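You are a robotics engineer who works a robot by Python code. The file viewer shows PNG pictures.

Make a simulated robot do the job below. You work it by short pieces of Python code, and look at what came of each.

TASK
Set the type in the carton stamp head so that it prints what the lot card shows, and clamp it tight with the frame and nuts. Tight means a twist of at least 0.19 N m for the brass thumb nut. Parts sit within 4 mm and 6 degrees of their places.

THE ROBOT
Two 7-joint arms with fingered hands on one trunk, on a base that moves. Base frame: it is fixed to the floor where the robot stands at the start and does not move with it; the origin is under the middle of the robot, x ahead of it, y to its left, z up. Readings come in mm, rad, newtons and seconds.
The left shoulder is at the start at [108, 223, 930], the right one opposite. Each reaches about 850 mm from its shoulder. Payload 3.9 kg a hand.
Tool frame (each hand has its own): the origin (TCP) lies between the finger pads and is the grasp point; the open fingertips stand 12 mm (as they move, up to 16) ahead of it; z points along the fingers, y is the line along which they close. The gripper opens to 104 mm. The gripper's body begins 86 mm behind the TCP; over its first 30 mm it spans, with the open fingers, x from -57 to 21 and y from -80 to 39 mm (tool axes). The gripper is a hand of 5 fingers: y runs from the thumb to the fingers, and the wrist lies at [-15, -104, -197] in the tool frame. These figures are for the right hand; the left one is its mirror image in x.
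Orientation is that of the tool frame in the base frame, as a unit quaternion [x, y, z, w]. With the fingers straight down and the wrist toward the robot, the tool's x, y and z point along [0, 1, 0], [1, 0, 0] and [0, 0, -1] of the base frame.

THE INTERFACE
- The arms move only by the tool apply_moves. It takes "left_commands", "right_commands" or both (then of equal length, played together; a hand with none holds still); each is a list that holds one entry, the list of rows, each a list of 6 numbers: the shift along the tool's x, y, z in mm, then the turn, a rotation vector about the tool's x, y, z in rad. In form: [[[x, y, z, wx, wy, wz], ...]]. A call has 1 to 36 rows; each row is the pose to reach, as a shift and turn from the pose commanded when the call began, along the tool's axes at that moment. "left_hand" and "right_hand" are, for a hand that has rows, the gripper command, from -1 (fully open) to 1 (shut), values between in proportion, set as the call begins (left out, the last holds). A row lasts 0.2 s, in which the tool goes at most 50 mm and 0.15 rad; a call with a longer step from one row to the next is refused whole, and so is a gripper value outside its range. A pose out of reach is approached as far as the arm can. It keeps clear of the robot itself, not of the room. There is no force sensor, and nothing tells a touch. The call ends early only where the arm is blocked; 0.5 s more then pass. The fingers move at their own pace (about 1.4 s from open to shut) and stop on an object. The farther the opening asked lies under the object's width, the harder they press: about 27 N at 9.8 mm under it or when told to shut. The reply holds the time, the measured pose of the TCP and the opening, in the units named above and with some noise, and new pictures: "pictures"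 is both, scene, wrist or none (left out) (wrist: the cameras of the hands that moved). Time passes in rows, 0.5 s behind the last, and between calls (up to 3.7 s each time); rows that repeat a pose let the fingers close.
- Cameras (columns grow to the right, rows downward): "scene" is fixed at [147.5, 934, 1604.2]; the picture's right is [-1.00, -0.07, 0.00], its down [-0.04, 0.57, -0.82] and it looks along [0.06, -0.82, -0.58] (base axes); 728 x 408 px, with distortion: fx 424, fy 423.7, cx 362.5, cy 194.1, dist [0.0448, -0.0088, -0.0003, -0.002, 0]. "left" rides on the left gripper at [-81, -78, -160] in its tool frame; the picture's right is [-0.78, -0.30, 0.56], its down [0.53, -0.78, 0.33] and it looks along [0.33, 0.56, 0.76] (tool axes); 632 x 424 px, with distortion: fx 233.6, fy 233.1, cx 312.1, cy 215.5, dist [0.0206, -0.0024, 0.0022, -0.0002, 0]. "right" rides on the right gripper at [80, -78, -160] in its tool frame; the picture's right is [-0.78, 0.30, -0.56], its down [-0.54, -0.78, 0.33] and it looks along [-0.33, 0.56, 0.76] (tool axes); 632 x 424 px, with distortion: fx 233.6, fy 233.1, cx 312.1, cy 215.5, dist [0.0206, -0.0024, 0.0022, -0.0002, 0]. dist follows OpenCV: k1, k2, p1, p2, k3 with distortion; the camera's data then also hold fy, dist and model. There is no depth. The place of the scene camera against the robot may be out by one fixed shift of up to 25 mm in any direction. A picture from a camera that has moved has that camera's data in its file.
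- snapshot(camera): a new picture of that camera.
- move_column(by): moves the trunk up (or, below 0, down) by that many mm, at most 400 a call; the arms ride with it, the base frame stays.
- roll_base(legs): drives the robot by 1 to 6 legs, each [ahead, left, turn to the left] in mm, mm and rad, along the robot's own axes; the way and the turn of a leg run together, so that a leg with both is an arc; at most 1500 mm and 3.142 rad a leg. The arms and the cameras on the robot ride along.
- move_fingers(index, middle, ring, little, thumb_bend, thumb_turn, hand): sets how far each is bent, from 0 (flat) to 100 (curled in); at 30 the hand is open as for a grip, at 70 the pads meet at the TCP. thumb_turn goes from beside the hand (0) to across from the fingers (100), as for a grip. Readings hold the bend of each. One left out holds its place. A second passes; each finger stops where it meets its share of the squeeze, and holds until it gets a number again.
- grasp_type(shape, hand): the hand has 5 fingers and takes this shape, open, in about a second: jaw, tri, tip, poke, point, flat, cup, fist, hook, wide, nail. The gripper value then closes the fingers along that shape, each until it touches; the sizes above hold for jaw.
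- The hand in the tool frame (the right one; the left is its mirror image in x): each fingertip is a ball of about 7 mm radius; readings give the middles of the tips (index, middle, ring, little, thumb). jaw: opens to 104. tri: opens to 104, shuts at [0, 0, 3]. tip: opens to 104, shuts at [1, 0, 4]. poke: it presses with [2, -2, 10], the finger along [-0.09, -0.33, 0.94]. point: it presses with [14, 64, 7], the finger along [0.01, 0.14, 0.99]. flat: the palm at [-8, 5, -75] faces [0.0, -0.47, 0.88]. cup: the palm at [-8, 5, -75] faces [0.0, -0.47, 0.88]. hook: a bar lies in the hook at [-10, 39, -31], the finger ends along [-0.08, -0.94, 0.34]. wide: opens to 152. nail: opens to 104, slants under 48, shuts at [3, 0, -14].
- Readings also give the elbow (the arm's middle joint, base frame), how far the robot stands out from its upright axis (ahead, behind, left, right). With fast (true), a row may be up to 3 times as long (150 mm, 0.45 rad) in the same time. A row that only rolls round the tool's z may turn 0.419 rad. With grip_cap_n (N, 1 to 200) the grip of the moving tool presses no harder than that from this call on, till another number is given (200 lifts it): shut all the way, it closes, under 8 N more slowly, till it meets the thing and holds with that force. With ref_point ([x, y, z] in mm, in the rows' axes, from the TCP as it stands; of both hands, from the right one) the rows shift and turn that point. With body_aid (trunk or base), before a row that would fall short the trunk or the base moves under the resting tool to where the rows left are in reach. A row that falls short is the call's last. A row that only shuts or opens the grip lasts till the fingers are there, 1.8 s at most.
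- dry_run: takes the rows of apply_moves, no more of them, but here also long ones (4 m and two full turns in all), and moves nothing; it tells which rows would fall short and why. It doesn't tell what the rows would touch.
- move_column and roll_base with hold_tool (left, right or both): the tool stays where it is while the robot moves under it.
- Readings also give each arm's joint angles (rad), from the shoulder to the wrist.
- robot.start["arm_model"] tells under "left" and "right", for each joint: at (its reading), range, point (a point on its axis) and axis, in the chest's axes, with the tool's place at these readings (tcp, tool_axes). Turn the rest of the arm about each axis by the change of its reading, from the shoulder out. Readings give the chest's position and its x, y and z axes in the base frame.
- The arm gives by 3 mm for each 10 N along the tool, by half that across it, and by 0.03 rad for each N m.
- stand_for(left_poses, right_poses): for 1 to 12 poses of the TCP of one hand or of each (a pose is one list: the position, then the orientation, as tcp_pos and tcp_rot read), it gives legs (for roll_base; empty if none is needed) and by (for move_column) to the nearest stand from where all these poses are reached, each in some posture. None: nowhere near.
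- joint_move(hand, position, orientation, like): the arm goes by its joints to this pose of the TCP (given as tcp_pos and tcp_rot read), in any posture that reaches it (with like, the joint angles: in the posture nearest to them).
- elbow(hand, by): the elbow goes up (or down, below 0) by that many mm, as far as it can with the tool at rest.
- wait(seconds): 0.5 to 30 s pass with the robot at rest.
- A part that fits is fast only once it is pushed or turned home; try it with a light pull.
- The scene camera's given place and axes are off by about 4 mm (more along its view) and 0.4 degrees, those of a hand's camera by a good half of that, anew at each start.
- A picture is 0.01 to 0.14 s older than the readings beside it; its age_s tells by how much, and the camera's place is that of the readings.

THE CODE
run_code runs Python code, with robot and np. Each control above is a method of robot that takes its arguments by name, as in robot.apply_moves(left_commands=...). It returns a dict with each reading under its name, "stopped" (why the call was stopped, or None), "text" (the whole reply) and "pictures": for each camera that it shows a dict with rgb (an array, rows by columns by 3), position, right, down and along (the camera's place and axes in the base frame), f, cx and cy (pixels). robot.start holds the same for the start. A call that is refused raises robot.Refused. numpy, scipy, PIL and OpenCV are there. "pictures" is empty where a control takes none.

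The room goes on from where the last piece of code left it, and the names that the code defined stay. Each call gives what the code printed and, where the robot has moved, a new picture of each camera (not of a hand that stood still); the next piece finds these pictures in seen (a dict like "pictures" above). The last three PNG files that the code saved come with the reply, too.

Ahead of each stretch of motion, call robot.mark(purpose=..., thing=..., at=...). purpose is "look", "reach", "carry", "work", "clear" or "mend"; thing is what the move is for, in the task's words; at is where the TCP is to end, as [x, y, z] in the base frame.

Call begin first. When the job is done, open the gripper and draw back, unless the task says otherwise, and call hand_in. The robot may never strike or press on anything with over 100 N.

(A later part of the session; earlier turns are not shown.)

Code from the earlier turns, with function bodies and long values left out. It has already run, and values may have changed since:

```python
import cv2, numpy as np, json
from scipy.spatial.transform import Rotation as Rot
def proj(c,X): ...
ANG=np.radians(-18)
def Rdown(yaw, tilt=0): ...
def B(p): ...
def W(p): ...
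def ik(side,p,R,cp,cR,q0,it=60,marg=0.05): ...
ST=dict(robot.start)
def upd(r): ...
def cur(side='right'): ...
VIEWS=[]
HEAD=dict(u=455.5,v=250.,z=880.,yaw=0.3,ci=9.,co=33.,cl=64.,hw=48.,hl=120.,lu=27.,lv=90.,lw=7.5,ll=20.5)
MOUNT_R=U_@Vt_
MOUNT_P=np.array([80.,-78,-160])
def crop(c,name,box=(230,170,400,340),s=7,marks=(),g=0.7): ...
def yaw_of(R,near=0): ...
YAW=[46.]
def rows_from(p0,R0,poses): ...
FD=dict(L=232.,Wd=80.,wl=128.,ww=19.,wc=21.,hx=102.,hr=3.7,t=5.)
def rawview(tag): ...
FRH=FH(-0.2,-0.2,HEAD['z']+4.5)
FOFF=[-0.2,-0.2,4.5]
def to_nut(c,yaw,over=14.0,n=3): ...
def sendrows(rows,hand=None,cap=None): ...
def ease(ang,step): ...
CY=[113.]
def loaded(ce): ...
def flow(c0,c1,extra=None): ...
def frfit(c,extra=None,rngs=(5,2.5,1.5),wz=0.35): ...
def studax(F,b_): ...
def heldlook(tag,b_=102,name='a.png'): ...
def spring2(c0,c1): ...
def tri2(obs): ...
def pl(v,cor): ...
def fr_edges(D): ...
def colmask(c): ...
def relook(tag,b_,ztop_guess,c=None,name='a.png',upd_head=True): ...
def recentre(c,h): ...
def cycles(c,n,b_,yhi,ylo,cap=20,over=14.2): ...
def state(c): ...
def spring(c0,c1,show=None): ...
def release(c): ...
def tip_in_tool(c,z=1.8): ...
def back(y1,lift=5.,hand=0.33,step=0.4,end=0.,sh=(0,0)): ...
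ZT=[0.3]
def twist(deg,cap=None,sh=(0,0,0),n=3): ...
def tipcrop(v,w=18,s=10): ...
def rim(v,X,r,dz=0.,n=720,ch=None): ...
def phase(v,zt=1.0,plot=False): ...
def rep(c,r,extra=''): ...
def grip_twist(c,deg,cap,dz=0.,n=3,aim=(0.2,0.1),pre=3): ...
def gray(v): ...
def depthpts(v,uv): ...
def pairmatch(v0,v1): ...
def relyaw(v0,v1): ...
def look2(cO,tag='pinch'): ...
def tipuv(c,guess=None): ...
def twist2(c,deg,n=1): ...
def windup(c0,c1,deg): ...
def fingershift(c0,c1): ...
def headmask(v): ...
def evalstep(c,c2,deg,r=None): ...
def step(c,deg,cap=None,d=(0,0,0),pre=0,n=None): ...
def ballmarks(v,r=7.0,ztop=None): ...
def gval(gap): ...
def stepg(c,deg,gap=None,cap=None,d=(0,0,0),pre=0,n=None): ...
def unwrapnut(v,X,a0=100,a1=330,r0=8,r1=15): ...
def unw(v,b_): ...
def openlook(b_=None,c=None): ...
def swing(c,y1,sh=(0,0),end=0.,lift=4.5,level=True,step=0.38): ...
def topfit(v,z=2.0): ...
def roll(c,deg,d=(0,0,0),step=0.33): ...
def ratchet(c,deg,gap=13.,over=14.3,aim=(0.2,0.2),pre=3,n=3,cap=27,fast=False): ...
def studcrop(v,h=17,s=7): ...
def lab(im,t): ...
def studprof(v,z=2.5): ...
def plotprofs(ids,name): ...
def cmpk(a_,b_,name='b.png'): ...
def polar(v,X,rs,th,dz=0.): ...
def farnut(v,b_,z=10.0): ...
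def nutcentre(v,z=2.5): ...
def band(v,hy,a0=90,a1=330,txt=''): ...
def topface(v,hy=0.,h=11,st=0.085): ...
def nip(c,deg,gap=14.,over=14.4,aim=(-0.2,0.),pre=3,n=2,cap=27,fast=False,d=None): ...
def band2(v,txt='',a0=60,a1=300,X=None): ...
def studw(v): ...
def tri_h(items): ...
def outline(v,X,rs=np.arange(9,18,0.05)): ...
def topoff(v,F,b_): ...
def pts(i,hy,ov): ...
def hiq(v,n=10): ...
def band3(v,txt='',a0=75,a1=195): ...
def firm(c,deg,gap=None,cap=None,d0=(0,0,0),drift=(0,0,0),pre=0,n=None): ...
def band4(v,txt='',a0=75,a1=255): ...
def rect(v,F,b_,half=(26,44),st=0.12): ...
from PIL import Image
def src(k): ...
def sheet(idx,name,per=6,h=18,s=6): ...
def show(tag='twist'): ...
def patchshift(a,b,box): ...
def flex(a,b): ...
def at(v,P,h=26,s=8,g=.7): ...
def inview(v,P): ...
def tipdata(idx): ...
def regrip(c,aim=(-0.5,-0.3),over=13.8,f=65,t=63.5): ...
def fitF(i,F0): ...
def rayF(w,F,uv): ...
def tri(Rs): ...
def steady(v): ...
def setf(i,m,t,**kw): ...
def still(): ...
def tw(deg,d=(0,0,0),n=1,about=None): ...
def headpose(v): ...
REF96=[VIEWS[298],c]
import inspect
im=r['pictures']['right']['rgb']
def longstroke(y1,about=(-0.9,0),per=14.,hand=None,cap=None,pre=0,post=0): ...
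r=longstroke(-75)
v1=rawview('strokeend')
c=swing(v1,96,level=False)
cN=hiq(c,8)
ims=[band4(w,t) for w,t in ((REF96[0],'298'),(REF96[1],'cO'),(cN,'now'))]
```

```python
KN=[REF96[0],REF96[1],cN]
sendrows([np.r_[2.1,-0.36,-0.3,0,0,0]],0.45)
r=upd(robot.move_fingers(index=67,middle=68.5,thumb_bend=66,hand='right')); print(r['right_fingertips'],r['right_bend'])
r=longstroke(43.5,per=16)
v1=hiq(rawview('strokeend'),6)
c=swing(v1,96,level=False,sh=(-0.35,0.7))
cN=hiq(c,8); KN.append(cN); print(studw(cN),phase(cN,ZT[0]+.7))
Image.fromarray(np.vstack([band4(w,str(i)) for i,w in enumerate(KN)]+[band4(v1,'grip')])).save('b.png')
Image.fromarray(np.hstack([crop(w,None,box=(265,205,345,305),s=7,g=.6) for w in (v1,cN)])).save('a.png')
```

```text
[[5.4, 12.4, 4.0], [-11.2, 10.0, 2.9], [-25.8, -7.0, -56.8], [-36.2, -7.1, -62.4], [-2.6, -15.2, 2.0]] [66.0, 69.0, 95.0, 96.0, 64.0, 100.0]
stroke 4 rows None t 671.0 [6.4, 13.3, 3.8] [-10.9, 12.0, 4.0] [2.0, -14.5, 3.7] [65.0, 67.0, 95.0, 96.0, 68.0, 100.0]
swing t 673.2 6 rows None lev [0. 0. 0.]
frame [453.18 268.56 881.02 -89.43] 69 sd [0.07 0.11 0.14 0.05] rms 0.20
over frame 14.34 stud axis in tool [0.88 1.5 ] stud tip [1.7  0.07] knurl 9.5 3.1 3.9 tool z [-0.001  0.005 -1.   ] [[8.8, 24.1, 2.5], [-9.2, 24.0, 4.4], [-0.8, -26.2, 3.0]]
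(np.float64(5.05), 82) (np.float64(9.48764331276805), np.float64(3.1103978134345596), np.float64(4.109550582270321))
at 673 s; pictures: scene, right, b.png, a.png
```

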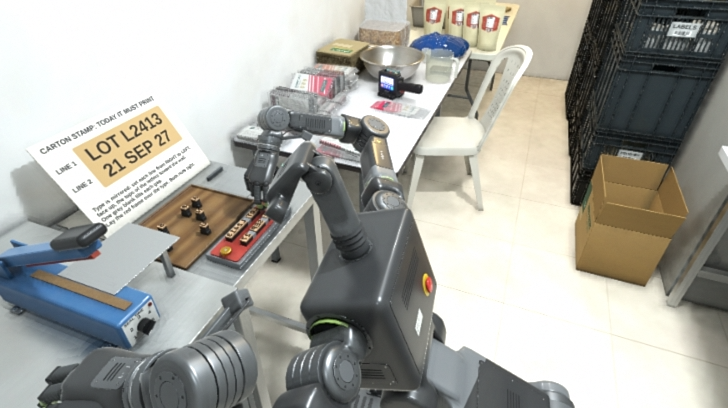

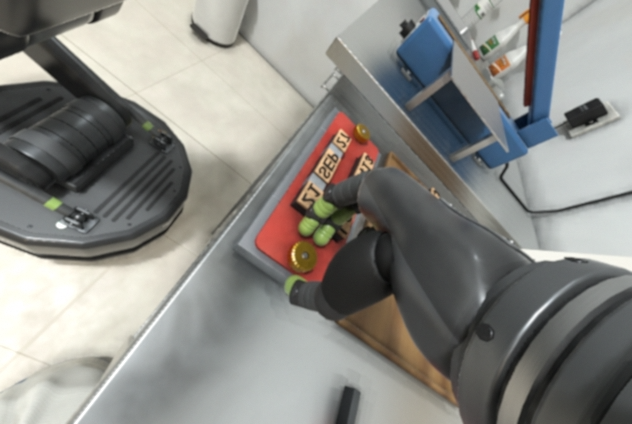

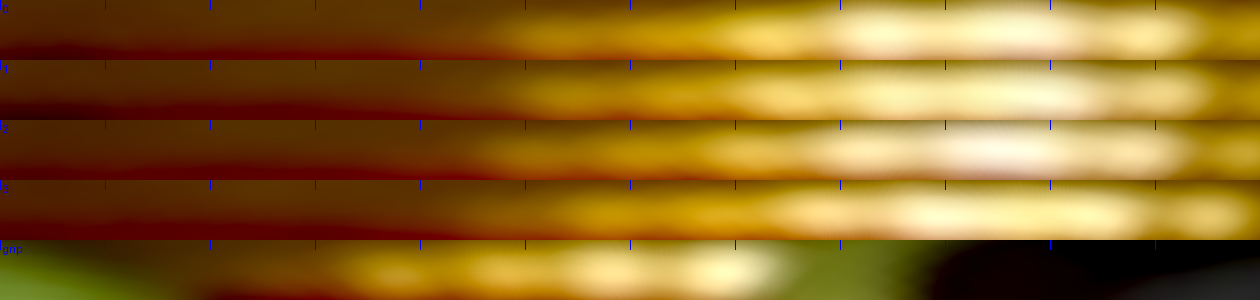

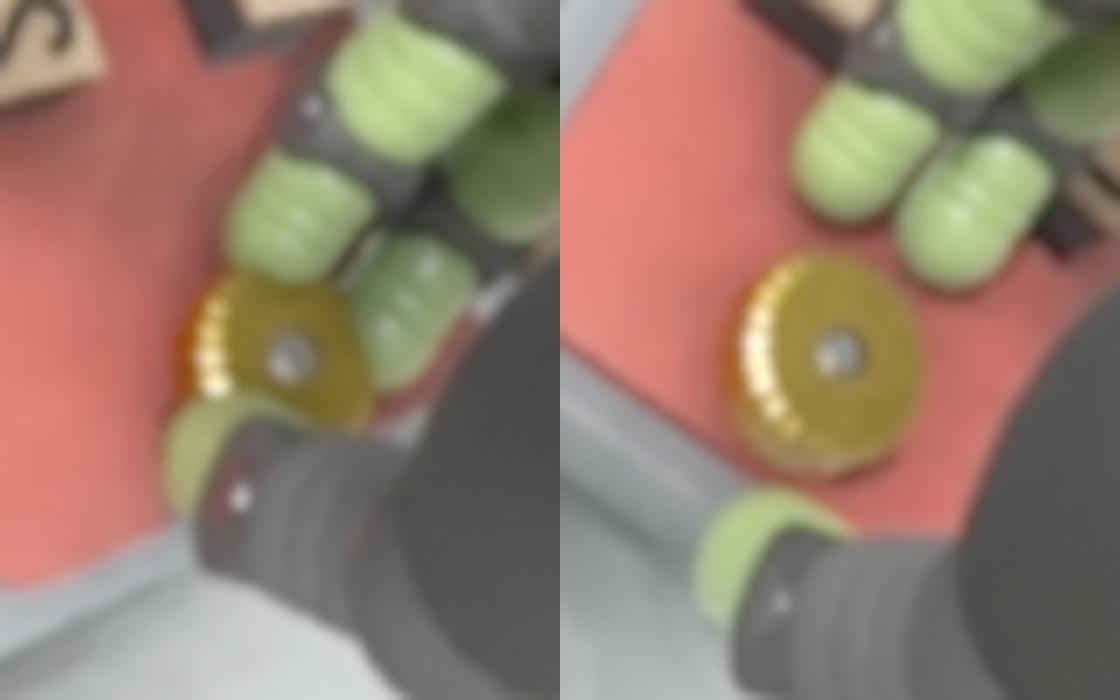

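```python
out=[]
for i,v in enumerate(VIEWS):
    if i<60: continue
    try:
        p=B(v['tcp']); 
        if p[2]<915: out.append('%d:%s y%.0f v%.0f z%.0f'%(i,v.get('tag'),yaw_of(v['R'],20),p[1],p[2]))
    except Exception as e: pass
print(' | '.join(out))
```

```text
60:at 1 y19 v385 z892 | 61:grip 1 y19 v385 z891 | 62:over 1 y180 v251 z908 | 63:seat y180 v244 z894 | 64:rel 1 y180 v244 z894 | 65:hover 5 y82 v202 z911 | 66:at 5 y82 v207 z892 | 67:grip 5 y82 v207 z891 | 68:over 5 y0 v266 z909 | 69:seat y0 v260 z894 | 70:rel 5 y0 v260 z894 | 71:hover 14 y-31 v323 z910 | 72:at 14 y-31 v323 z893 | 73:grip 14 y-31 v323 z893 | 74:over 14 y180 v279 z910 | 75:seat y180 v274 z896 | 76:rel 14 y180 v274 z896 | 77:hover 20 y-31 v376 z910 | 78:at 20 y-30 v375 z892 | 79:grip 20 y-30 v375 z892 | 80:over 20 y0 v295 z910 | 81:seat y-0 v286 z896 | 82:rel 20 y-0 v285 z896 | 83:hover 17 y150 v182 z910 | 84:at 17 y149 v182 z892 | 85:grip 17 y149 v182 z892 | 86:over 17 y0 v307 z910 | 87:over gap y0 v303 z909 | 88:over gap y0 v302 z906 | 89:seat y-0 v301 z894 | 90:rel 17 y-0 v301 z894 | 91:hover 19 y58 v401 z910 | 92:at 19 y58 v412 z890 | 93:grip 19 y58 v412 z890 | 94:over 19 y-1 v263 z909 | 95:seat y-1 v260 z901 | 96:over 19 again y-1 v261 z909 | 97:over 19 c y0 v263 z905 | 98:in 19 y1 v263 z901 | 99:in 19 y0 v263 z899 | 100:seat y1 v259 z892 | 101:rel 19 y1 v258 z892 | 102:hover 7 y-1 v419 z910 | 103:at 7 y-1 v421 z889 | 104:grip 7 y-1 v421 z889 | 105:over 7 y0 v278 z907 | 106:in 7 y-1 v280 z900 | 107:seat y-1 v274 z892 | 108:rel 7 y-1 v274 z892 | 109:hover 13 y-25 v167 z910 | 110:at 13 y-25 v168 z891 | 111:grip 13 y-25 v168 z891 | 112:over 13 y180 v296 z908 | 113:over 13 y180 v296 z909 | 114:in 13 y177 v293 z901 | 115:seat y179 v290 z895 | 116:rel 13 y179 v289 z892 | 117:re 13 y179 v292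 z895 | 118:re 13 grip y179 v291 z894 | 119:seat y179 v288 z894 | 120:rel 13 y179 v287 z894 | 121:hover 4 y65 v267 z912 | 122:at 4 y65 v266 z891 | 123:grip 4 y65 v266 z890 | 124:over 4 y0 v309 z907 | 125:over gap y1 v300 z905 | 126:in 4 y1 v303 z902 | 127:seat y1 v303 z895 | 128:rel 4 y1 v300 z893 | 129:hover frame y87 v65 z901 | 130:at frame y88 v68 z878 | 131:grip frame y88 v68 z877 | 134:frame over y0 v249 z910 | 135:frame low y1 v248 z902 | 136:frame in y1 v247 z897 | 137:frame in y1 v247 z896 | 138:frame in y1 v246 z893 | 139:frame rel y0 v247 z890 | 140:hover N1 y110 v80 z898 | 141:at N1 y110 v80 z872 | 142:grip N1 y110 v80 z872 | 143:over stud R y110 v146 z910 | 144:on stud R y110 v146 z904 | 145:on stud R y110 v146 z901 | 146:on stud R y110 v145 z900 | 147:turn R y10 v145 z897 | 148:turn R y-85 v145 z897 | 149:back R y113 v146 z899 | 150:turn R y-85 v145 z896 | 151:back R y113 v146 z896 | 152:moved y113 v146 z896 | 154:hover head y-5 v277 z900 | 155:at head y-5 v280 z874 | 156:grip head y-5 v280 z874 | 157:head back y0 v248 z874 | 158:head rel y0 v247 z874 | 160:hover nut R y113 v146 z912 | 161:at nut R y113 v147 z896 | 162:end R y-85 v148 z896 | 163:at nut R y113 v149 z897 | 164:end y-98 v147 z895 | 165:at nut y120 v148 z897 | 166:end y-98 v147 z896 | 167:now y-98 v147 z896 | 168:at nut y113 v148 z895 | 169:end y-85 v146 z896 | 170:released y-85 v147 z896 | 171:hover N2 y110 v31 z890 | 172:at N2 y76 v31 z873 | 173:grip N2 y76 v31 z872 | 174:hover stud L y116 v350 z910 | 175:on stud L y116 v347 z906 | 176:above stud L y116 v349 z909 | 177:on stud L y116 v350 z904 | 178:end L1 y-75 v349 z898 | 179:at nut L y125 v349 z896 | 180:end y-75 v351 z898 | 181:at nut y125 v349 z896 | 182:end y-75 v350 z896 | 183:at nut y125 v348 z897 | 184:end y-75 v351 z897 | 185:at nut y125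 v351 z898 | 186:end y-75 v352 z898 | 187:at nut y125 v351 z897 | 188:end y-75 v351 z897 | 189:at nut y125 v350 z897 | 190:end y-75 v351 z896 | 191:hover nut L y20 v356 z912 | 192:at nut L y20 v355 z898 | 193:slid L y15 v351 z896 | 194:twist y-3 v351 z895 | 195:twist y-39 v351 z896 | 196:twist y-75 v351 z896 | 197:released y-75 v351 z896 | 198:at nut L y45 v351 z896 | 199:twist y15 v350 z896 | 200:twist y-15 v350 z896 | 201:twist y-45 v350 z897 | 202:twist y-75 v350 z896 | 203:released y-75 v351 z895 | 204:at nut L y125 v350 z896 | 205:twist y25 v351 z896 | 206:twist y-25 v351 z894 | 207:released y-25 v350 z895 | 208:at nut L y50 v348 z895 | 209:twist y50 v349 z895 | 210:twist y40 v348 z894 | 211:twist y33 v348 z895 | 212:twist y27 v348 z895 | 213:released y27 v348 z896 | 214:twist y7 v351 z894 | 215:twist y-1 v350 z895 | 216:twist y-11 v350 z895 | 217:twist y-17 v350 z895 | 218:twist y-37 v347 z896 | 219:hover nut L y52 v348 z910 | 220:at nut L y52 v349 z896 | 221:slid L y47 v347 z895 | 222:released y47 v347 z895 | 223:twist y27 v347 z895 | 224:released y27 v348 z896 | 225:offset open y27 v357 z897 | 226:pinch y27 v357 z898 | 227:pinch y15 v357 z898 | 228:at nut L y47 v355 z897 | 229:at nut L y47 v355 z897 | 230:twist y25 v353 z896 | 231:released y25 v353 z896 | 232:offset open y25 v358 z898 | 233:pinch y25 v362 z896 | 234:hover nut R y110 v141 z910 | 235:at nut R y110 v142 z898 | 236:twist y110 v143 z898 | 237:twist y90 v142 z898 | 238:twist y70 v142 z898 | 239:twist y50 v141 z896 | 240:released y50 v143 z896 | 241:twist y40 v144 z897 | 242:recentred y80 v136 z896 | 243:twist y60 v137 z895 | 244:twist y52 v138 z895 | 245:twist y44 v138 z896 | 246:released y44 v137 z895 | 247:twist y-22 v135 z896 | 248:twist y-29 v136 z896 | 249:open y100 v138 z897 | 250:twist y50 v139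 z897 | 251:twist y13 v138 z896 | 252:twist y-24 v141 z896 | 253:open y70 v140 z896 | 254:twist y18 v139 z897 | 255:twist y-65 v140 z898 | 256:open y105 v140 z898 | 257:twist y38 v140 z896 | 258:open y105 v146 z897 | 259:open y83 v146 z896 | 260:open y83 v146 z896 | 261:twist y8 v148 z896 | 262:pull y8 v147 z896 | 263:twist y0 v148 z896 | 264:released y0 v148 z899 | 265:slid R y0 v147 z897 | 266:twist y-22 v146 z897 | 267:twist y-26 v147 z897 | 268:released y-26 v149 z896 | 269:open y30 v149 z898 | 270:twist y0 v149 z896 | 271:twist y-5 v149 z897 | 272:twist y-27 v149 z896 | 273:pull y-27 v149 z896 | 274:twist y-80 v149 z898 | 275:released y-80 v151 z898 | 276:open y30 v148 z898 | 277:grip y30 v149 z896 | 278:twist y25 v149 z896 | 279:twist y20 v149 z897 | 280:twist y15 v148 z897 | 281:twist y10 v150 z896 | 282:twist y5 v151 z896 | 283:twist y0 v151 z897 | 284:released y0 v153 z896 | 285:open y36 v151 z896 | 286:twist y24 v151 z895 | 287:twist y12 v150 z897 | 288:hover nut R y24 v158 z910 | 289:open y36 v164 z897 | 290:grip y36 v165 z896 | 291:twist y28 v165 z896 | 292:twist y20 v165 z896 | 293:twist y8 v165 z896 | 294:twist y-4 v165 z896 | 295:twist y-16 v165 z894 | 296:twist y-48 v165 z898 | 297:twist y-80 v164 z896 | 298:open y96 v165 z897 | 299:grip y96 v165 z897 | 300:twist y54 v165 z897 | 301:twist y12 v164 z896 | 302:twist y4 v164 z896 | 303:twist y-4 v165 z897 | 304:hold y-4 v165 z896 | 305:hold y-4 v165 z896 | 306:hold y-4 v165 z896 | 307:open y60 v165 z896 | 308:grip y60 v163 z895 | 309:twist y52 v166 z897 | 310:twist y44 v163 z896 | 311:open y44 v164 z897 | 312:grip y44 v164 z897 | 313:twist y32 v164 z898 | 314:twist y20 v166 z898 | 315:twist y8 v165 z896 | 316:hold y8 v166 z897 | 317:hold y8 v166 z896 | 318:hold y8 v165 z896 | 319:hold y8 v166 z897 | 320:hold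 y8 v166 z896 | 321:open y40 v166 z898 | 322:grip y40 v165 z898 | 323:hold y40 v165 z898 | 324:grip y40 v166 z898 | 325:hold y40 v166 z898 | 326:grip y40 v166 z898 | 327:hold y40 v166 z898 | 328:twist y32 v166 z898 | 329:twist y24 v167 z897 | 330:twist y16 v167 z897 | 331:twist y8 v166 z897 | 332:grip y8 v166 z897 | 333:hold y8 v167 z897 | 334:grip y8 v167 z897 | 335:hold y8 v167 z897 | 336:push y8 v166 z898 | 337:push y8 v165 z898 | 338:push y8 v165 z898 | 339:push y8 v166 z898 | 340:open y96 v164 z896 | 341:strokeend y-75 v165 z898 | 342:open y96 v165 z896 | 343:strokeend y43 v165 z898 | 344:open y96 v167 z896
at 673 s; pictures: none, as the robot has not moved
```

```python
def shcrop(ids,name,per=6,h=19,s=6):
    ims=[]
    for i in ids:
        v=VIEWS[i]
        try: im=studcrop(v,h,s)
        except Exception as e: im=np.zeros((2*h*s,2*h*s,3),np.uint8)
        ims.append(lab(np.ascontiguousarray(im),'%d y%.0f'%(i,yaw_of(v['R'],20))))
    while len(ims)%per: ims.append(np.zeros_like(ims[0]))
    Image.fromarray(np.vstack([np.hstack(ims[k:k+per]) for k in range(0,len(ims),per)])).save(name)
shcrop([146,149,151,161,163,165,168,235,242,249,256,258,259,260,298,340,342,344],'a.png')
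shcrop([177,179,181,183,185,187,189,204,192,198,208,220,224,225,228,229,231,232],'b.png')
```

```text
at 673 s; pictures: a.png, b.png
```

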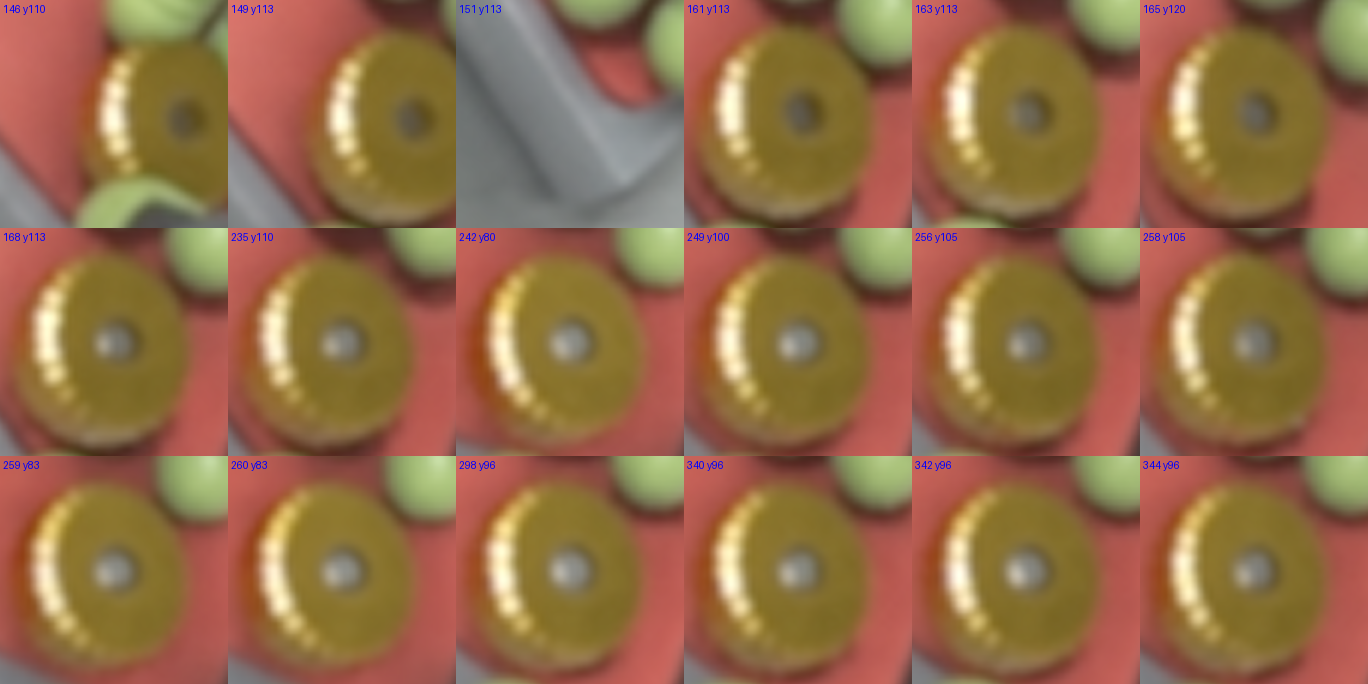

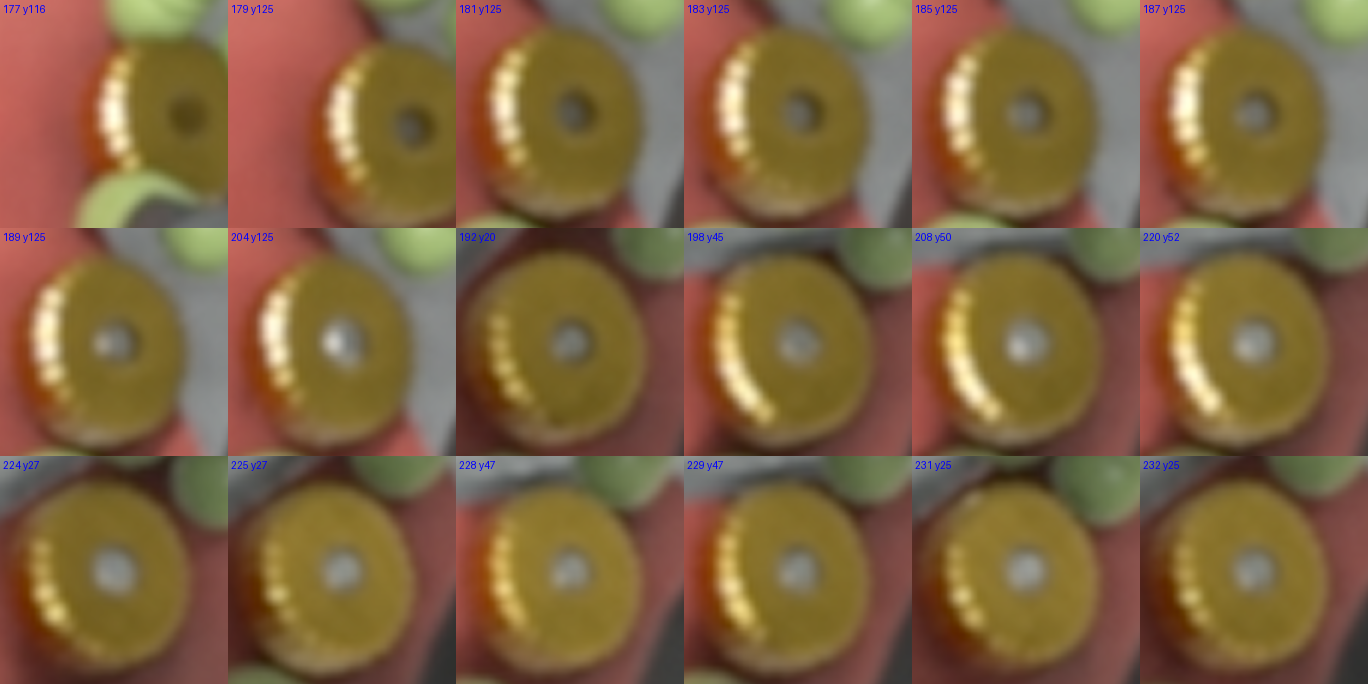

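```python
print('ANG',np.degrees(ANG))
for k,v in ST.items(): print(k,v)
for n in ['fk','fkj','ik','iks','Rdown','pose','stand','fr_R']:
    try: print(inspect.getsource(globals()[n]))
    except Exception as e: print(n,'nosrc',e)
print(HEAD,FD,FOFF,FRH)
print('left tcp B',B(np.array(ST['left_tcp_pos'])),'chest B',B(np.array(ST['chest position'])))
r=robot.snapshot(camera='left'); Image.fromarray(r['pictures']['left']['rgb']).resize((1264,848),Image.BICUBIC).save('h.png')
```

```text
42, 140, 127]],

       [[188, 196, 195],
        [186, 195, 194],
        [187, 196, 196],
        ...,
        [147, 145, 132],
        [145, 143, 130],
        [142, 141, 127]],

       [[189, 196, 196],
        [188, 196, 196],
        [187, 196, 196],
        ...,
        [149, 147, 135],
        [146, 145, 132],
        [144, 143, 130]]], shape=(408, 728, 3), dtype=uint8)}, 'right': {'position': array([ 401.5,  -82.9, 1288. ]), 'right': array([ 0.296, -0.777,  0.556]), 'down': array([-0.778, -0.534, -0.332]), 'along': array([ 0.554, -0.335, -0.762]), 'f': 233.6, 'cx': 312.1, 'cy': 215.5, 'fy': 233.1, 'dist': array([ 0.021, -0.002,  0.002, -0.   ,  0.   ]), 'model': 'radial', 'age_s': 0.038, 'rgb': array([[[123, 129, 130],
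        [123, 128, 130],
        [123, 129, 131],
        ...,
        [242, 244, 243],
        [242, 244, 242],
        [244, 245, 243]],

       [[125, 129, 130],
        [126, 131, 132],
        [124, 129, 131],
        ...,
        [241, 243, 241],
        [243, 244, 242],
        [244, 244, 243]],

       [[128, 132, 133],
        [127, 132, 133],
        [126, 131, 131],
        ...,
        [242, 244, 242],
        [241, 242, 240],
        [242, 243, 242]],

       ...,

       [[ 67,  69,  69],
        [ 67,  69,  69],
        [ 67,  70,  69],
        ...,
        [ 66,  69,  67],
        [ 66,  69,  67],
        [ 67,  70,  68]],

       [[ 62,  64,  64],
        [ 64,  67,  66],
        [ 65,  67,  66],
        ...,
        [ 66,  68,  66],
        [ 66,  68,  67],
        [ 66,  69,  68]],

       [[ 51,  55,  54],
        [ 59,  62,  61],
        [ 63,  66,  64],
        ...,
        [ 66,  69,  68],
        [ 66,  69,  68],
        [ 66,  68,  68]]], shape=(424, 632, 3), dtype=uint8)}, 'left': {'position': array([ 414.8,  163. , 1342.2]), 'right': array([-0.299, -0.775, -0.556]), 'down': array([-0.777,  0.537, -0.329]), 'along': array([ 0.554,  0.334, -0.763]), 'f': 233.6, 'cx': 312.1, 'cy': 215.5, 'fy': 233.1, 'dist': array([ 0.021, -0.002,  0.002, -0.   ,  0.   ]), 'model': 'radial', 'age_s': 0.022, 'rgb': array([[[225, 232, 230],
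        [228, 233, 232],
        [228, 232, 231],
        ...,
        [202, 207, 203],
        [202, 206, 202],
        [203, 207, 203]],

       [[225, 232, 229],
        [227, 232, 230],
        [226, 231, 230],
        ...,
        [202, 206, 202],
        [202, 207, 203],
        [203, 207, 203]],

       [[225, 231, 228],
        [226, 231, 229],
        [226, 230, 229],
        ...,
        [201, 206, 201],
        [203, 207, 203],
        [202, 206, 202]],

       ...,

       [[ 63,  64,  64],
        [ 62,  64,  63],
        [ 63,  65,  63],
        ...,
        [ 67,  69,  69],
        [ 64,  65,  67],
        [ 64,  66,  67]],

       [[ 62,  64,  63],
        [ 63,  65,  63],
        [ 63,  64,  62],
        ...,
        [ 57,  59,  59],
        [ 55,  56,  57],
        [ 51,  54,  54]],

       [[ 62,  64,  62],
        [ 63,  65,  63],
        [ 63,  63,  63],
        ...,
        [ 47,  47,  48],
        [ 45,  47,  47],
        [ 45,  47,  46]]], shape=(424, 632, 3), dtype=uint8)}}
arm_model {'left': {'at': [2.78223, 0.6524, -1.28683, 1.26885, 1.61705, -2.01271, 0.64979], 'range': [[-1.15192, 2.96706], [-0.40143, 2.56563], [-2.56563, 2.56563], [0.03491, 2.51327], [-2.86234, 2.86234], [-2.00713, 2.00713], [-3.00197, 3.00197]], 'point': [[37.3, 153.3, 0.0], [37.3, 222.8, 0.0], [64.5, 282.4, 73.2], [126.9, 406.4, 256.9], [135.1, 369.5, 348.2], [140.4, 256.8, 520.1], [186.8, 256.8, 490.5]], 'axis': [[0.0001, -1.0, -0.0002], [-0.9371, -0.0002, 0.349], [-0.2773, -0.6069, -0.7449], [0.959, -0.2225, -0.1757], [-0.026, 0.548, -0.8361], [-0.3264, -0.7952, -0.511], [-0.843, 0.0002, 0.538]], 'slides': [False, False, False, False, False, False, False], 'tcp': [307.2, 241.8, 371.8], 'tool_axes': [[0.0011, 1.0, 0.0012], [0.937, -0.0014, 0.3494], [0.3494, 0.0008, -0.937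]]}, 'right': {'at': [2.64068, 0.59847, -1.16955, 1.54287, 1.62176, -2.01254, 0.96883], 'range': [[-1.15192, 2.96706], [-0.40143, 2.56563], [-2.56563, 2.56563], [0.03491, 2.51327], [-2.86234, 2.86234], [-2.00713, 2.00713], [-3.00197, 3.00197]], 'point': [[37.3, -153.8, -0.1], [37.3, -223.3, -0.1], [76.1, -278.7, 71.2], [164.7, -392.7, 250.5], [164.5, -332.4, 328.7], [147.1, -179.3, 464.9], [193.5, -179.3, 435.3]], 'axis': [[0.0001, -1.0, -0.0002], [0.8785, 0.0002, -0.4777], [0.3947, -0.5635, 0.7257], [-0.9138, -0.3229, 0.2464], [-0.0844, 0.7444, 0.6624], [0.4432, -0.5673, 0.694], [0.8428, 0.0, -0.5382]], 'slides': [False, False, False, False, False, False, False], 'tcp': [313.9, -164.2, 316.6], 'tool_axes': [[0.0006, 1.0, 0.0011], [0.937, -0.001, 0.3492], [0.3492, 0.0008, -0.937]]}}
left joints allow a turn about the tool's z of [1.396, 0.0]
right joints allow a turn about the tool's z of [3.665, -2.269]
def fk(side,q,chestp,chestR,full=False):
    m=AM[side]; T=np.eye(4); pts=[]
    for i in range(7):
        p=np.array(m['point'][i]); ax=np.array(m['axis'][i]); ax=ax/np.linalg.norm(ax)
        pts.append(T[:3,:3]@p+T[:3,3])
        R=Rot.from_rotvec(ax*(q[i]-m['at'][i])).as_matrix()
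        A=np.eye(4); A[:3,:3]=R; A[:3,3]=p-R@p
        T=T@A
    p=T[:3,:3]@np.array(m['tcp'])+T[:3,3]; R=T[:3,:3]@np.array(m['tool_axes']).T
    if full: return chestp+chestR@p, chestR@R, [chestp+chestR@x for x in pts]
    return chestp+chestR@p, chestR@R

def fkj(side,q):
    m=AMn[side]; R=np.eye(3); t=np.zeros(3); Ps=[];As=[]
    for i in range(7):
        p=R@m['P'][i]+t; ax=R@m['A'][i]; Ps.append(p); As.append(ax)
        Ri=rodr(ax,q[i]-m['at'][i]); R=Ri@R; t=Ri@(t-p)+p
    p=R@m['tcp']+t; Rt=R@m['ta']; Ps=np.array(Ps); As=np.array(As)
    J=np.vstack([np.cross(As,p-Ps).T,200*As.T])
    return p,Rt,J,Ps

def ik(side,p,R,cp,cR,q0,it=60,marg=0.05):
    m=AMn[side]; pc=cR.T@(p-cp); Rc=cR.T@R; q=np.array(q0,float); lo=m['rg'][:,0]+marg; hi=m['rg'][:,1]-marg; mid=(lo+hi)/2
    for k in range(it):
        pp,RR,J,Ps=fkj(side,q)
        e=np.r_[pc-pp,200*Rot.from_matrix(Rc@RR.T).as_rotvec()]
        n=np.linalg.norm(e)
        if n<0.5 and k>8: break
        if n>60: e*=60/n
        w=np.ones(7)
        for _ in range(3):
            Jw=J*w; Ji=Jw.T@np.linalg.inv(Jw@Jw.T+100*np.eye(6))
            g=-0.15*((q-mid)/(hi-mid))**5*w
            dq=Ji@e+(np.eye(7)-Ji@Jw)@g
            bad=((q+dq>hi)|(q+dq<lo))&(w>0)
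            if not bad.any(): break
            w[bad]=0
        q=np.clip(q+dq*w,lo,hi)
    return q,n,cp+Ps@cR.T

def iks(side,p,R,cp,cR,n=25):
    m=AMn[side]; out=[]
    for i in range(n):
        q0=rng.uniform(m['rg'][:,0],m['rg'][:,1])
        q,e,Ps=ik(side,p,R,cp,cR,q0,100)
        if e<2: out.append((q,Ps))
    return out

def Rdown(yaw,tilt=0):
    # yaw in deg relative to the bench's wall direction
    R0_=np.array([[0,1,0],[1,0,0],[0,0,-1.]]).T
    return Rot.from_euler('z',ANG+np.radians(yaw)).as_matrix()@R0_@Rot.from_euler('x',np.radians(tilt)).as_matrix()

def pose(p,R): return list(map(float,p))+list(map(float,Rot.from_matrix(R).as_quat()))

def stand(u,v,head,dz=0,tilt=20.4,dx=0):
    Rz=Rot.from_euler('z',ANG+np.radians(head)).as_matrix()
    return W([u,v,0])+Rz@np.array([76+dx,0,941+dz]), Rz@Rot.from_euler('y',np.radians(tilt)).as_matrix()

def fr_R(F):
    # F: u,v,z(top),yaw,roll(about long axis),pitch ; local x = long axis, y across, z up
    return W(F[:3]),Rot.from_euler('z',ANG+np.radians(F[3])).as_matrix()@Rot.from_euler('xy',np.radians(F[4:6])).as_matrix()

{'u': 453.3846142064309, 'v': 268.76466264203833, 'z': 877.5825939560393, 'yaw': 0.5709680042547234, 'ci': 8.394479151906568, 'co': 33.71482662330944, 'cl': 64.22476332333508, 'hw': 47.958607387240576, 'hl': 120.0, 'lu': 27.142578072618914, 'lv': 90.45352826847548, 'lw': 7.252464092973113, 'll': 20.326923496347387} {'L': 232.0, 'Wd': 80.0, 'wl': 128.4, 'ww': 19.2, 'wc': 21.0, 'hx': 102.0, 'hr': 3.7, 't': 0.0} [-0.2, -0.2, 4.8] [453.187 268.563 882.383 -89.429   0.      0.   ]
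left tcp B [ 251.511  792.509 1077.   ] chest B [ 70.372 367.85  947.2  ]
at 673 s; pictures: h.png
```

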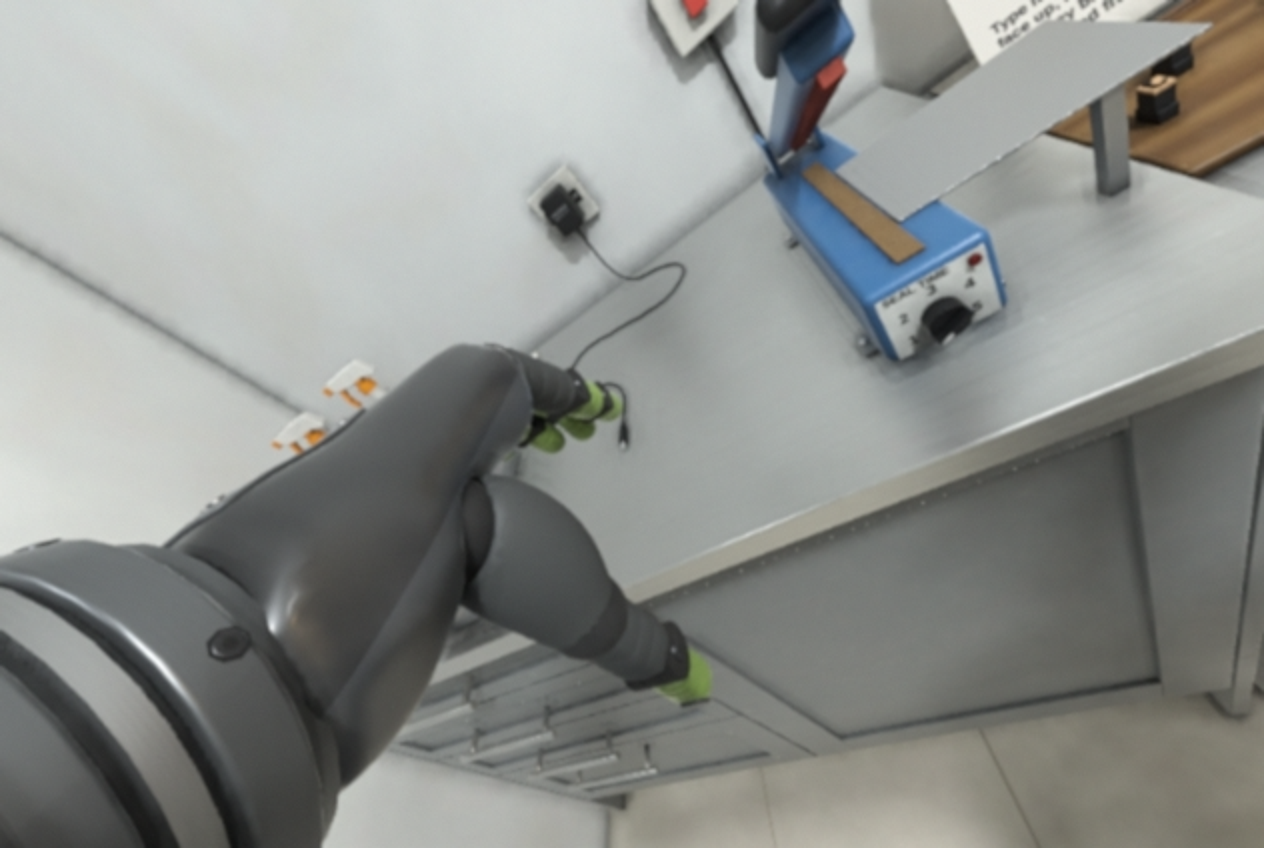

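```python
print('ANG',np.degrees(ANG))
for k,v in ST.items():
    if k not in('pictures','arm_model','text'): print(k,v)
for k in ['left_tcp_pos','left_elbow','right_elbow','right_tcp_pos','chest position']: print(k,B(np.array(ST[k],float)).round(0))
RL=Rot.from_quat(ST['left_tcp_rot']).as_matrix(); print('left axes in bench',B(RL.T).round(2))
cl=robot.snapshot(camera='left')['pictures']['left']; cs=robot.snapshot(camera='scene')['pictures']['scene']
print(B(cl['position']))
```

```text
ANG -18.0
stopped None
time_s 673.2
left_tcp_pos [484.1, 676.0, 1077.0]
left_tcp_rot [0.76, 0.626, 0.111, 0.133]
left_finger_gap 103.6
left_shape jaw
left_bend [30.0, 30.0, 30.0, 30.0, 30.0, 97.0]
left_fingertips [[-6.5, 57.4, 2.6], [10.3, 58.9, 3.7], [28.0, 59.7, 0.4], [43.2, 57.3, -19.8], [0.1, -59.3, 1.6]]
left_joint angles [2.782, 1.552, -0.951, 2.084, 1.824, -1.993, 0.585]
left_elbow [329.0, 862.1, 960.4]
right_tcp_pos [486.0, 17.4, 896.1]
right_tcp_rot [0.102, 0.995, 0.003, -0.001]
right_finger_gap 36.8
right_shape tri
right_bend [57.0, 57.0, 95.0, 96.0, 55.0, 100.0]
right_fingertips [[8.8, 24.1, 2.5], [-9.2, 24.0, 4.4], [-25.8, -7.0, -56.8], [-37.3, -7.6, -61.7], [-0.8, -26.2, 3.0]]
right_joint angles [2.342, 1.241, -1.55, 1.92, 2.325, -1.456, -0.771]
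right_elbow [227.3, -217.2, 985.2]
trunk travel left (down, up) [-76.0, 315.0]
robot x, y, heading [111.4, 340.0, -0.193]
stands out [496.0, 452.0, 616.0, 594.0]
chest position [180.6, 328.1, 947.2]
chest axes [[0.9231, -0.1802, -0.3397], [0.1915, 0.9815, -0.0003], [0.3335, -0.0647, 0.9405]]
left joints allow a turn about the tool's z of [1.396, 0.0]
right joints allow a turn about the tool's z of [3.665, -2.269]
left_tcp_pos [ 252.  793. 1077.]
left_elbow [ 46. 922. 960.]
right_elbow [ 283. -136.  985.]
right_tcp_pos [457. 167. 896.]
chest position [ 70. 368. 947.]
left axes in bench [[-0.12  0.99  0.  ]
 [ 0.93  0.11  0.34]
 [ 0.34  0.04 -0.94]]
[ 131.462  695.988 1202.2  ]
at 673 s; pictures: none, as the robot has not moved
```

```python
print(MOUNT_P,MOUNT_R)
# bench edge from the present view
im=cN['rgb'].copy(); im=cv2.resize(im,None,fx=2,fy=2,interpolation=cv2.INTER_CUBIC)
for u,col in ((400,(255,0,0)),(390,(0,160,0)),(380,(0,0,255))):
    P=W(np.array([[u,v,868.] for v in np.linspace(40,430,30)])); uv=proj(cN,P)*2+.5
    cv2.polylines(im,[uv.round().astype(np.int32)],False,col,1)
Image.fromarray(im).save('h.png')
cp=np.array(ST['chest position']); cR=np.array(ST['chest axes']).T; q0=np.array(ST['right_joint angles'])
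def sidepose(cam,yaw,tilt=90,roll=0):
    R=Rdown(90+yaw)@Rot.from_euler('y',-np.radians(tilt)).as_matrix()@Rot.from_euler('z',np.radians(roll)).as_matrix()
    return W(np.array(cam,float))-R@MOUNT_P,R
for cam,yaw,tilt in [((345,166,888),0,90),((345,166,888),15,85),((345,120,888),20,85),((345,200,888),-10,85),((345,290,888),0,85),((345,100,888),35,85)]:
    p,R=sidepose(cam,yaw,tilt); q=q0.copy(); p0,R0=cur()
    for s in np.linspace(0,1,11)[1:]:
        Rs=R0@Rot.from_rotvec(Rot.from_matrix(R0.T@R).as_rotvec()*s).as_matrix(); q,e,Ps=ik('right',p0+(p-p0)*s,Rs,cp,cR,q)
    print(cam,yaw,'tcp',B(p).round(0),'z',B(R[:,2]).round(2),'err %.1f'%e,q.round(2),'elbow',B(Ps[3]).round(0),'wrist',B(Ps[5]).round(0))
```

```text
[  80.  -78. -160.] [[-0.777  0.295 -0.556]
 [-0.533 -0.777  0.333]
 [-0.334  0.556  0.762]]
(345, 166, 888) 0 tcp [505. 244. 968.] z [ 1.  0. -0.] err 54.2 [ 1.69  1.4  -0.95  2.45  1.01 -0.54 -0.73] elbow [ 243. -159.  930.] wrist [ 365.  104. 1018.]
(345, 166, 888) 15 tcp [486. 284. 954.] z [ 0.96  0.26 -0.09] err 45.1 [ 1.56  1.35 -0.86  2.42  1.48 -0.45 -1.17] elbow [ 256. -153.  916.] wrist [ 380.  108. 1010.]
(345, 120, 888) 20 tcp [475. 250. 954.] z [ 0.94  0.34 -0.09] err 26.4 [ 1.63  1.59 -1.01  2.46  2.09 -0.28 -1.8 ] elbow [ 184. -174.  942.] wrist [360.  67. 997.]
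(345, 200, 888) -10 tcp [522. 248. 954.] z [ 0.98 -0.17 -0.09] err 56.1 [ 1.89  1.1  -1.07  2.44  0.81 -1.1  -0.4 ] elbow [ 330. -112.  940.] wrist [ 364.  172. 1039.]
(345, 290, 888) 0 tcp [511. 368. 954.] z [ 1.    0.   -0.09] err 32.2 [ 1.94  0.67 -1.26  2.43  0.47 -1.32 -0.18] elbow [422.  -3. 947.] wrist [ 340.  282. 1012.]
(345, 100, 888) 35 tcp [437. 259. 954.] z [ 0.82  0.57 -0.09] err 20.1 [ 2.17  1.64 -1.56  2.43  2.76 -0.48 -2.48] elbow [ 170. -176.  934.] wrist [364.  50. 993.]
at 673 s; pictures: h.png
```

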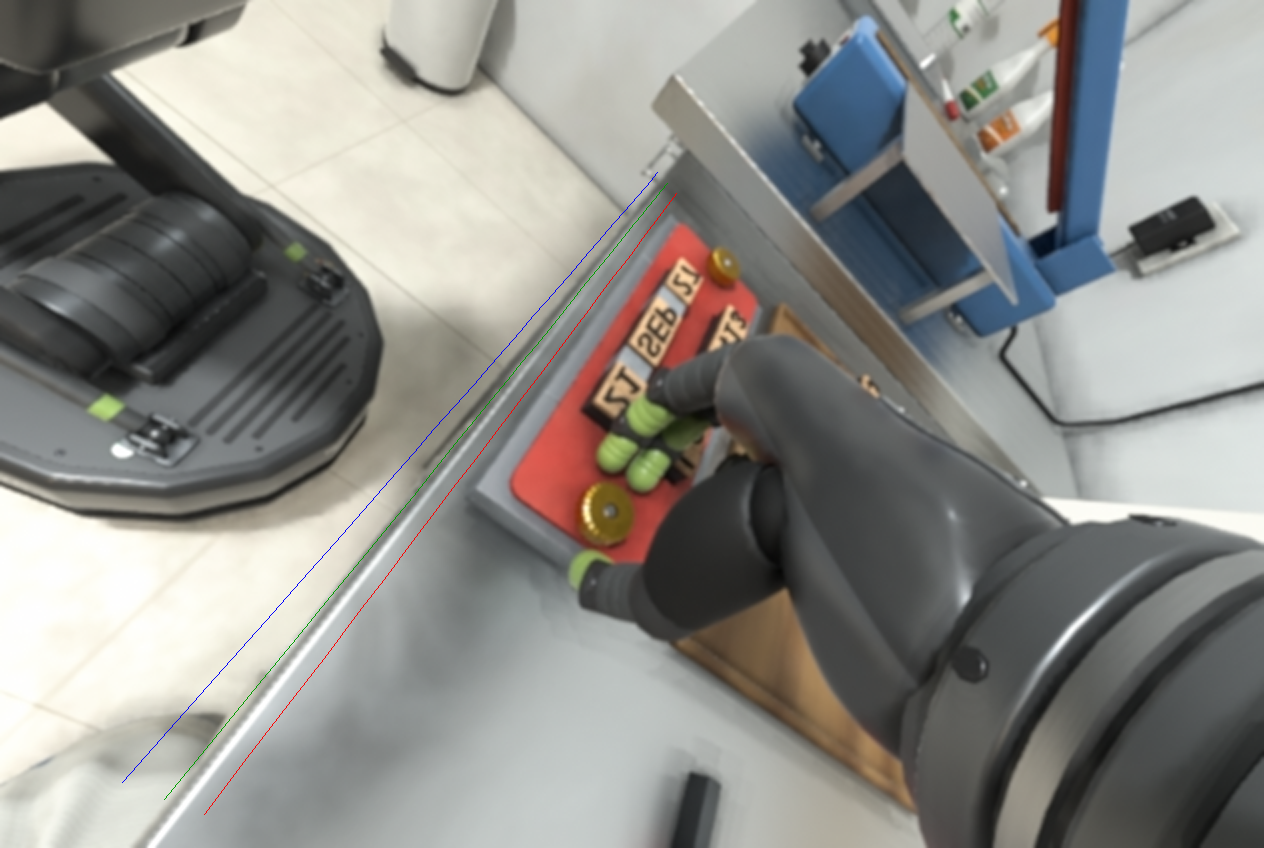

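```python
NUT1=W(np.array([455.,166,888])); res=[]
p0,R0=cur()
for cu in (345,355):
  for cv_ in (20,45,70,95):
    for yaw in (15,30,45,60):
      for tilt in (85,100):
        for roll in (0,20,-20):
            p,R=sidepose((cu,cv_,888),yaw,tilt,roll); q=q0.copy(); ok=True
            Rc=MOUNT_R@R.T; Y=Rc@(NUT1-W(np.array([cu,cv_,888.]))); x,y=Y[:2]/Y[2]
            if abs(x)>1.2 or abs(y)>0.8: continue
            for s in np.linspace(0,1,5)[1:]:
                Rs=R0@Rot.from_rotvec(Rot.from_matrix(R0.T@R).as_rotvec()*s).as_matrix(); q,e,Ps=ik('right',p0+(p-p0)*s,Rs,cp,cR,q,it=25)
            if e<2: res.append((Y[2]/233,cu,cv_,yaw,tilt,roll,B(p).round(0),q.round(2),B(Ps[3]).round(0),round(x,2),round(y,2)))
res.sort(key=lambda r:r[0])
for r_ in res[:25]: print('%.2f'%r_[0],*r_[1:])
```

```text
0.44 355 95 30 85 20 [478. 219. 976.] [ 2.77  1.77 -2.18  2.43  2.81 -0.31 -2.34] [ 149. -174.  891.] -0.57 0.32
0.46 345 95 30 85 20 [468. 219. 976.] [ 2.75  1.8  -2.15  2.46  2.75 -0.31 -2.27] [ 141. -174.  884.] -0.58 0.37
0.46 355 70 45 85 0 [417. 243. 954.] [ 2.56  1.74 -1.94  2.44  2.81 -0.66 -2.56] [ 147. -176.  907.] -0.63 0.51
0.47 345 70 45 85 0 [407. 243. 954.] [ 2.52  1.76 -1.88  2.46  2.81 -0.67 -2.54] [ 139. -176.  904.] -0.67 0.58
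0.52 355 70 30 85 20 [478. 194. 976.] [ 2.75  1.84 -2.13  2.39  2.79 -0.43 -2.32] [ 132. -172.  875.] -0.53 0.14
0.52 355 45 15 100 20 [ 478.  126. 1016.] [ 2.91  2.1  -2.14  2.43  2.56 -0.36 -2.28] [  95. -147.  802.] -0.72 -0.38
0.54 355 70 15 85 20 [506. 158. 976.] [ 2.52  1.86 -1.91  2.44  2.37 -0.19 -1.93] [ 113. -174.  886.] -0.46 -0.15
0.54 345 20 60 85 -20 [340. 212. 922.] [ 2.48  1.91 -1.78  2.46  2.77 -1.13 -2.82] [  98. -172.  883.] -0.82 0.67
0.54 345 70 30 85 20 [468. 194. 976.] [ 2.72  1.87 -2.09  2.42  2.76 -0.43 -2.27] [ 123. -171.  870.] -0.54 0.2
0.55 355 20 60 85 -20 [350. 212. 922.] [ 2.46  1.87 -1.77  2.43  2.78 -1.12 -2.84] [ 106. -174.  890.] -0.75 0.61
0.55 345 45 15 100 20 [ 468.  126. 1016.] [ 2.88  2.13 -2.09  2.46  2.56 -0.37 -2.26] [  85. -145.  799.] -0.74 -0.32
0.57 345 45 45 85 0 [407. 218. 954.] [ 2.64  1.85 -1.96  2.42  2.78 -0.79 -2.51] [ 123. -173.  881.] -0.58 0.42
0.58 355 20 15 100 20 [ 478.  101. 1016.] [ 2.9   2.14 -2.09  2.37  2.62 -0.46 -2.32] [  86. -142.  794.] -0.67 -0.49
0.60 355 45 15 85 20 [506. 133. 976.] [ 2.58  1.93 -1.93  2.39  2.49 -0.31 -2.05] [  99. -169.  869.] -0.43 -0.27
0.61 345 20 15 100 20 [ 468.  101. 1016.] [ 2.88  2.17 -2.05  2.39  2.6  -0.48 -2.29] [  78. -139.  789.] -0.7 -0.43
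0.62 345 45 30 85 20 [468. 169. 976.] [ 2.78  1.94 -2.09  2.36  2.72 -0.56 -2.23] [ 111. -166.  850.] -0.51 0.07
0.63 355 45 30 85 0 [460. 196. 954.] [ 2.35  1.82 -1.72  2.42  2.64 -0.53 -2.41] [ 116. -176.  905.] -0.38 0.09
0.63 345 45 15 85 20 [496. 133. 976.] [ 2.57  1.96 -1.91  2.41  2.46 -0.33 -2.02] [  90. -167.  864.] -0.44 -0.22
0.65 345 45 30 85 0 [450. 196. 954.] [ 2.37  1.85 -1.72  2.45  2.63 -0.54 -2.38] [ 107. -175.  900.] -0.41 0.13
0.65 355 45 15 85 0 [496. 163. 954.] [ 2.14  1.84 -1.53  2.46  2.24 -0.32 -2.01] [ 106. -176.  920.] -0.23 -0.15
0.66 355 20 30 100 0 [440. 159. 995.] [ 2.8   2.05 -2.02  2.41  2.69 -0.68 -2.57] [  91. -157.  826.] -0.56 -0.14
0.66 355 20 45 85 -20 [400. 207. 922.] [ 2.31  1.87 -1.65  2.45  2.64 -0.87 -2.71] [ 101. -175.  904.] -0.45 0.33
0.66 355 20 15 85 20 [506. 108. 976.] [ 2.61  1.98 -1.93  2.33  2.55 -0.42 -2.12] [  88. -165.  857.] -0.41 -0.37
0.67 345 20 30 100 0 [430. 159. 995.] [ 2.77  2.07 -1.97  2.43  2.7  -0.69 -2.56] [  82. -154.  823.] -0.6 -0.1
0.67 345 20 45 85 0 [407. 193. 954.] [ 2.66  1.91 -1.95  2.37  2.78 -0.9  -2.5 ] [ 109. -170.  867.] -0.51 0.31
at 673 s; pictures: none, as the robot has not moved
```

```python
def sidepath(p0,R0,p1,R1,lift=55,astep=0.135):
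    rv=Rot.from_matrix(R0.T@R1).as_rotvec(); n=int(np.ceil(np.linalg.norm(rv)/astep*1.2)); out=[(p0+[0,0,6],R0),(p0+[0,0,18],R0)]
    pa=p0+[0,0,18]; t=np.arange(1,n+1)/n; t=0.6*t+0.4*(3*t*t-2*t**3)
    for s in t:
        p=pa+(p1-pa)*s; p[2]+=lift*np.sin(np.pi*s**.6)*.6; out.append((p,R0@Rot.from_rotvec(rv*s).as_matrix()))
    return out
HB=np.array([[x,y,z] for x in (-58,24) for y in (-52,60) for z in (-129,-40)]+[[x,y,11] for x in (-18,17) for y in (-33,31)])
for cam,yaw,tilt,roll in [((355,95,888),30,85,20),((350,70,888),45,85,0),((350,70,888),30,85,10),((350,50,888),35,85,0),((350,45,888),20,85,15),((350,30,888),40,85,0),((350,30,888),25,85,10)]:
    p,R=sidepose(cam,yaw,tilt,roll); ps=sidepath(p0,R0,p,R)
    t=robot.dry_run(right_commands=[rows_from(p0,R0,ps)])['text']
    print(cam,yaw,tilt,roll,len(ps),t[:330].replace('\n',' / '))
print(np.array([np.r_[B(a+b@MOUNT_P),B(a),(a+HB@b.T)[:,2].min()] for a,b in ps]).round(0))
```

```text
(355, 95, 888) 30 85 20 16 every row is in reach / right fingertips at the last pose, as now bent (base frame): [[519.0, 86.0, 975.0], [523.0, 81.0, 992.0], [472.0, 35.0, 1002.0], [468.0, 29.0, 1013.0], [529.0, 37.0, 967.0]]
(350, 70, 888) 45 85 0 17 every row is in reach / right fingertips at the last pose, as now bent (base frame): [[458.0, 126.0, 945.0], [461.0, 127.0, 963.0], [423.0, 73.0, 984.0], [419.0, 70.0, 996.0], [482.0, 82.0, 954.0]]
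(350, 70, 888) 30 85 10 16 every row is in reach / right fingertips at the last pose, as now bent (base frame): [[502.0, 80.0, 962.0], [505.0, 78.0, 979.0], [455.0, 33.0, 995.0], [450.0, 29.0, 1007.0], [513.0, 30.0, 962.0]]
(350, 50, 888) 35 85 0 16 every row is in reach / right fingertips at the last pose, as now bent (base frame): [[480.0, 86.0, 945.0], [482.0, 87.0, 963.0], [435.0, 41.0, 984.0], [431.0, 38.0, 996.0], [495.0, 39.0, 954.0]]
(350, 45, 888) 20 85 15 16 every row is in reach / right fingertips at the last pose, as now bent (base frame): [[514.0, 21.0, 969.0], [517.0, 16.0, 986.0], [459.0, -20.0, 999.0], [454.0, -24.0, 1011.0], [515.0, -30.0, 965.0]]
(350, 30, 888) 40 85 0 17 every row is in reach / right fingertips at the last pose, as now bent (base frame): [[460.0, 78.0, 945.0], [462.0, 79.0, 963.0], [420.0, 29.0, 984.0], [416.0, 26.0, 996.0], [479.0, 32.0, 954.0]]
(350, 30, 888) 25 85 10 16 every row is in reach / right fingertips at the last pose, as now bent (base frame): [[500.0, 29.0, 962.0], [503.0, 26.0, 979.0], [448.0, -14.0, 995.0], [444.0, -18.0, 1007.0], [506.0, -22.0, 962.0]]
[[ 386.   80. 1062.  457.  167.  902.  891.]
 [ 386.   80. 1074.  457.  167.  914.  903.]
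 [ 377.   75. 1085.  458.  166.  933.  920.]
 [ 367.   69. 1086.  459.  166.  944.  929.]
 [ 356.   63. 1082.  460.  165.  953.  936.]
 [ 346.   56. 1073.  461.  164.  959.  940.]
 [ 336.   50. 1060.  463.  164.  964.  943.]
 [ 329.   44. 1043.  464.  163.  967.  944.]
 [ 324.   39. 1023.  466.  162.  969.  945.]
 [ 322.   35. 1001.  468.  161.  970.  944.]
 [ 322.   32.  978.  469.  161.  969.  944.]
 [ 325.   30.  956.  471.  160.  969.  943.]
 [ 330.   29.  935.  472.  159.  968.  943.]
 [ 337.   29.  916.  473.  159.  967.  942.]
 [ 343.   29.  900.  474.  158.  967.  940.]
 [ 350.   30.  888.  475.  158.  966.  937.]]
at 673 s; pictures: scene
```

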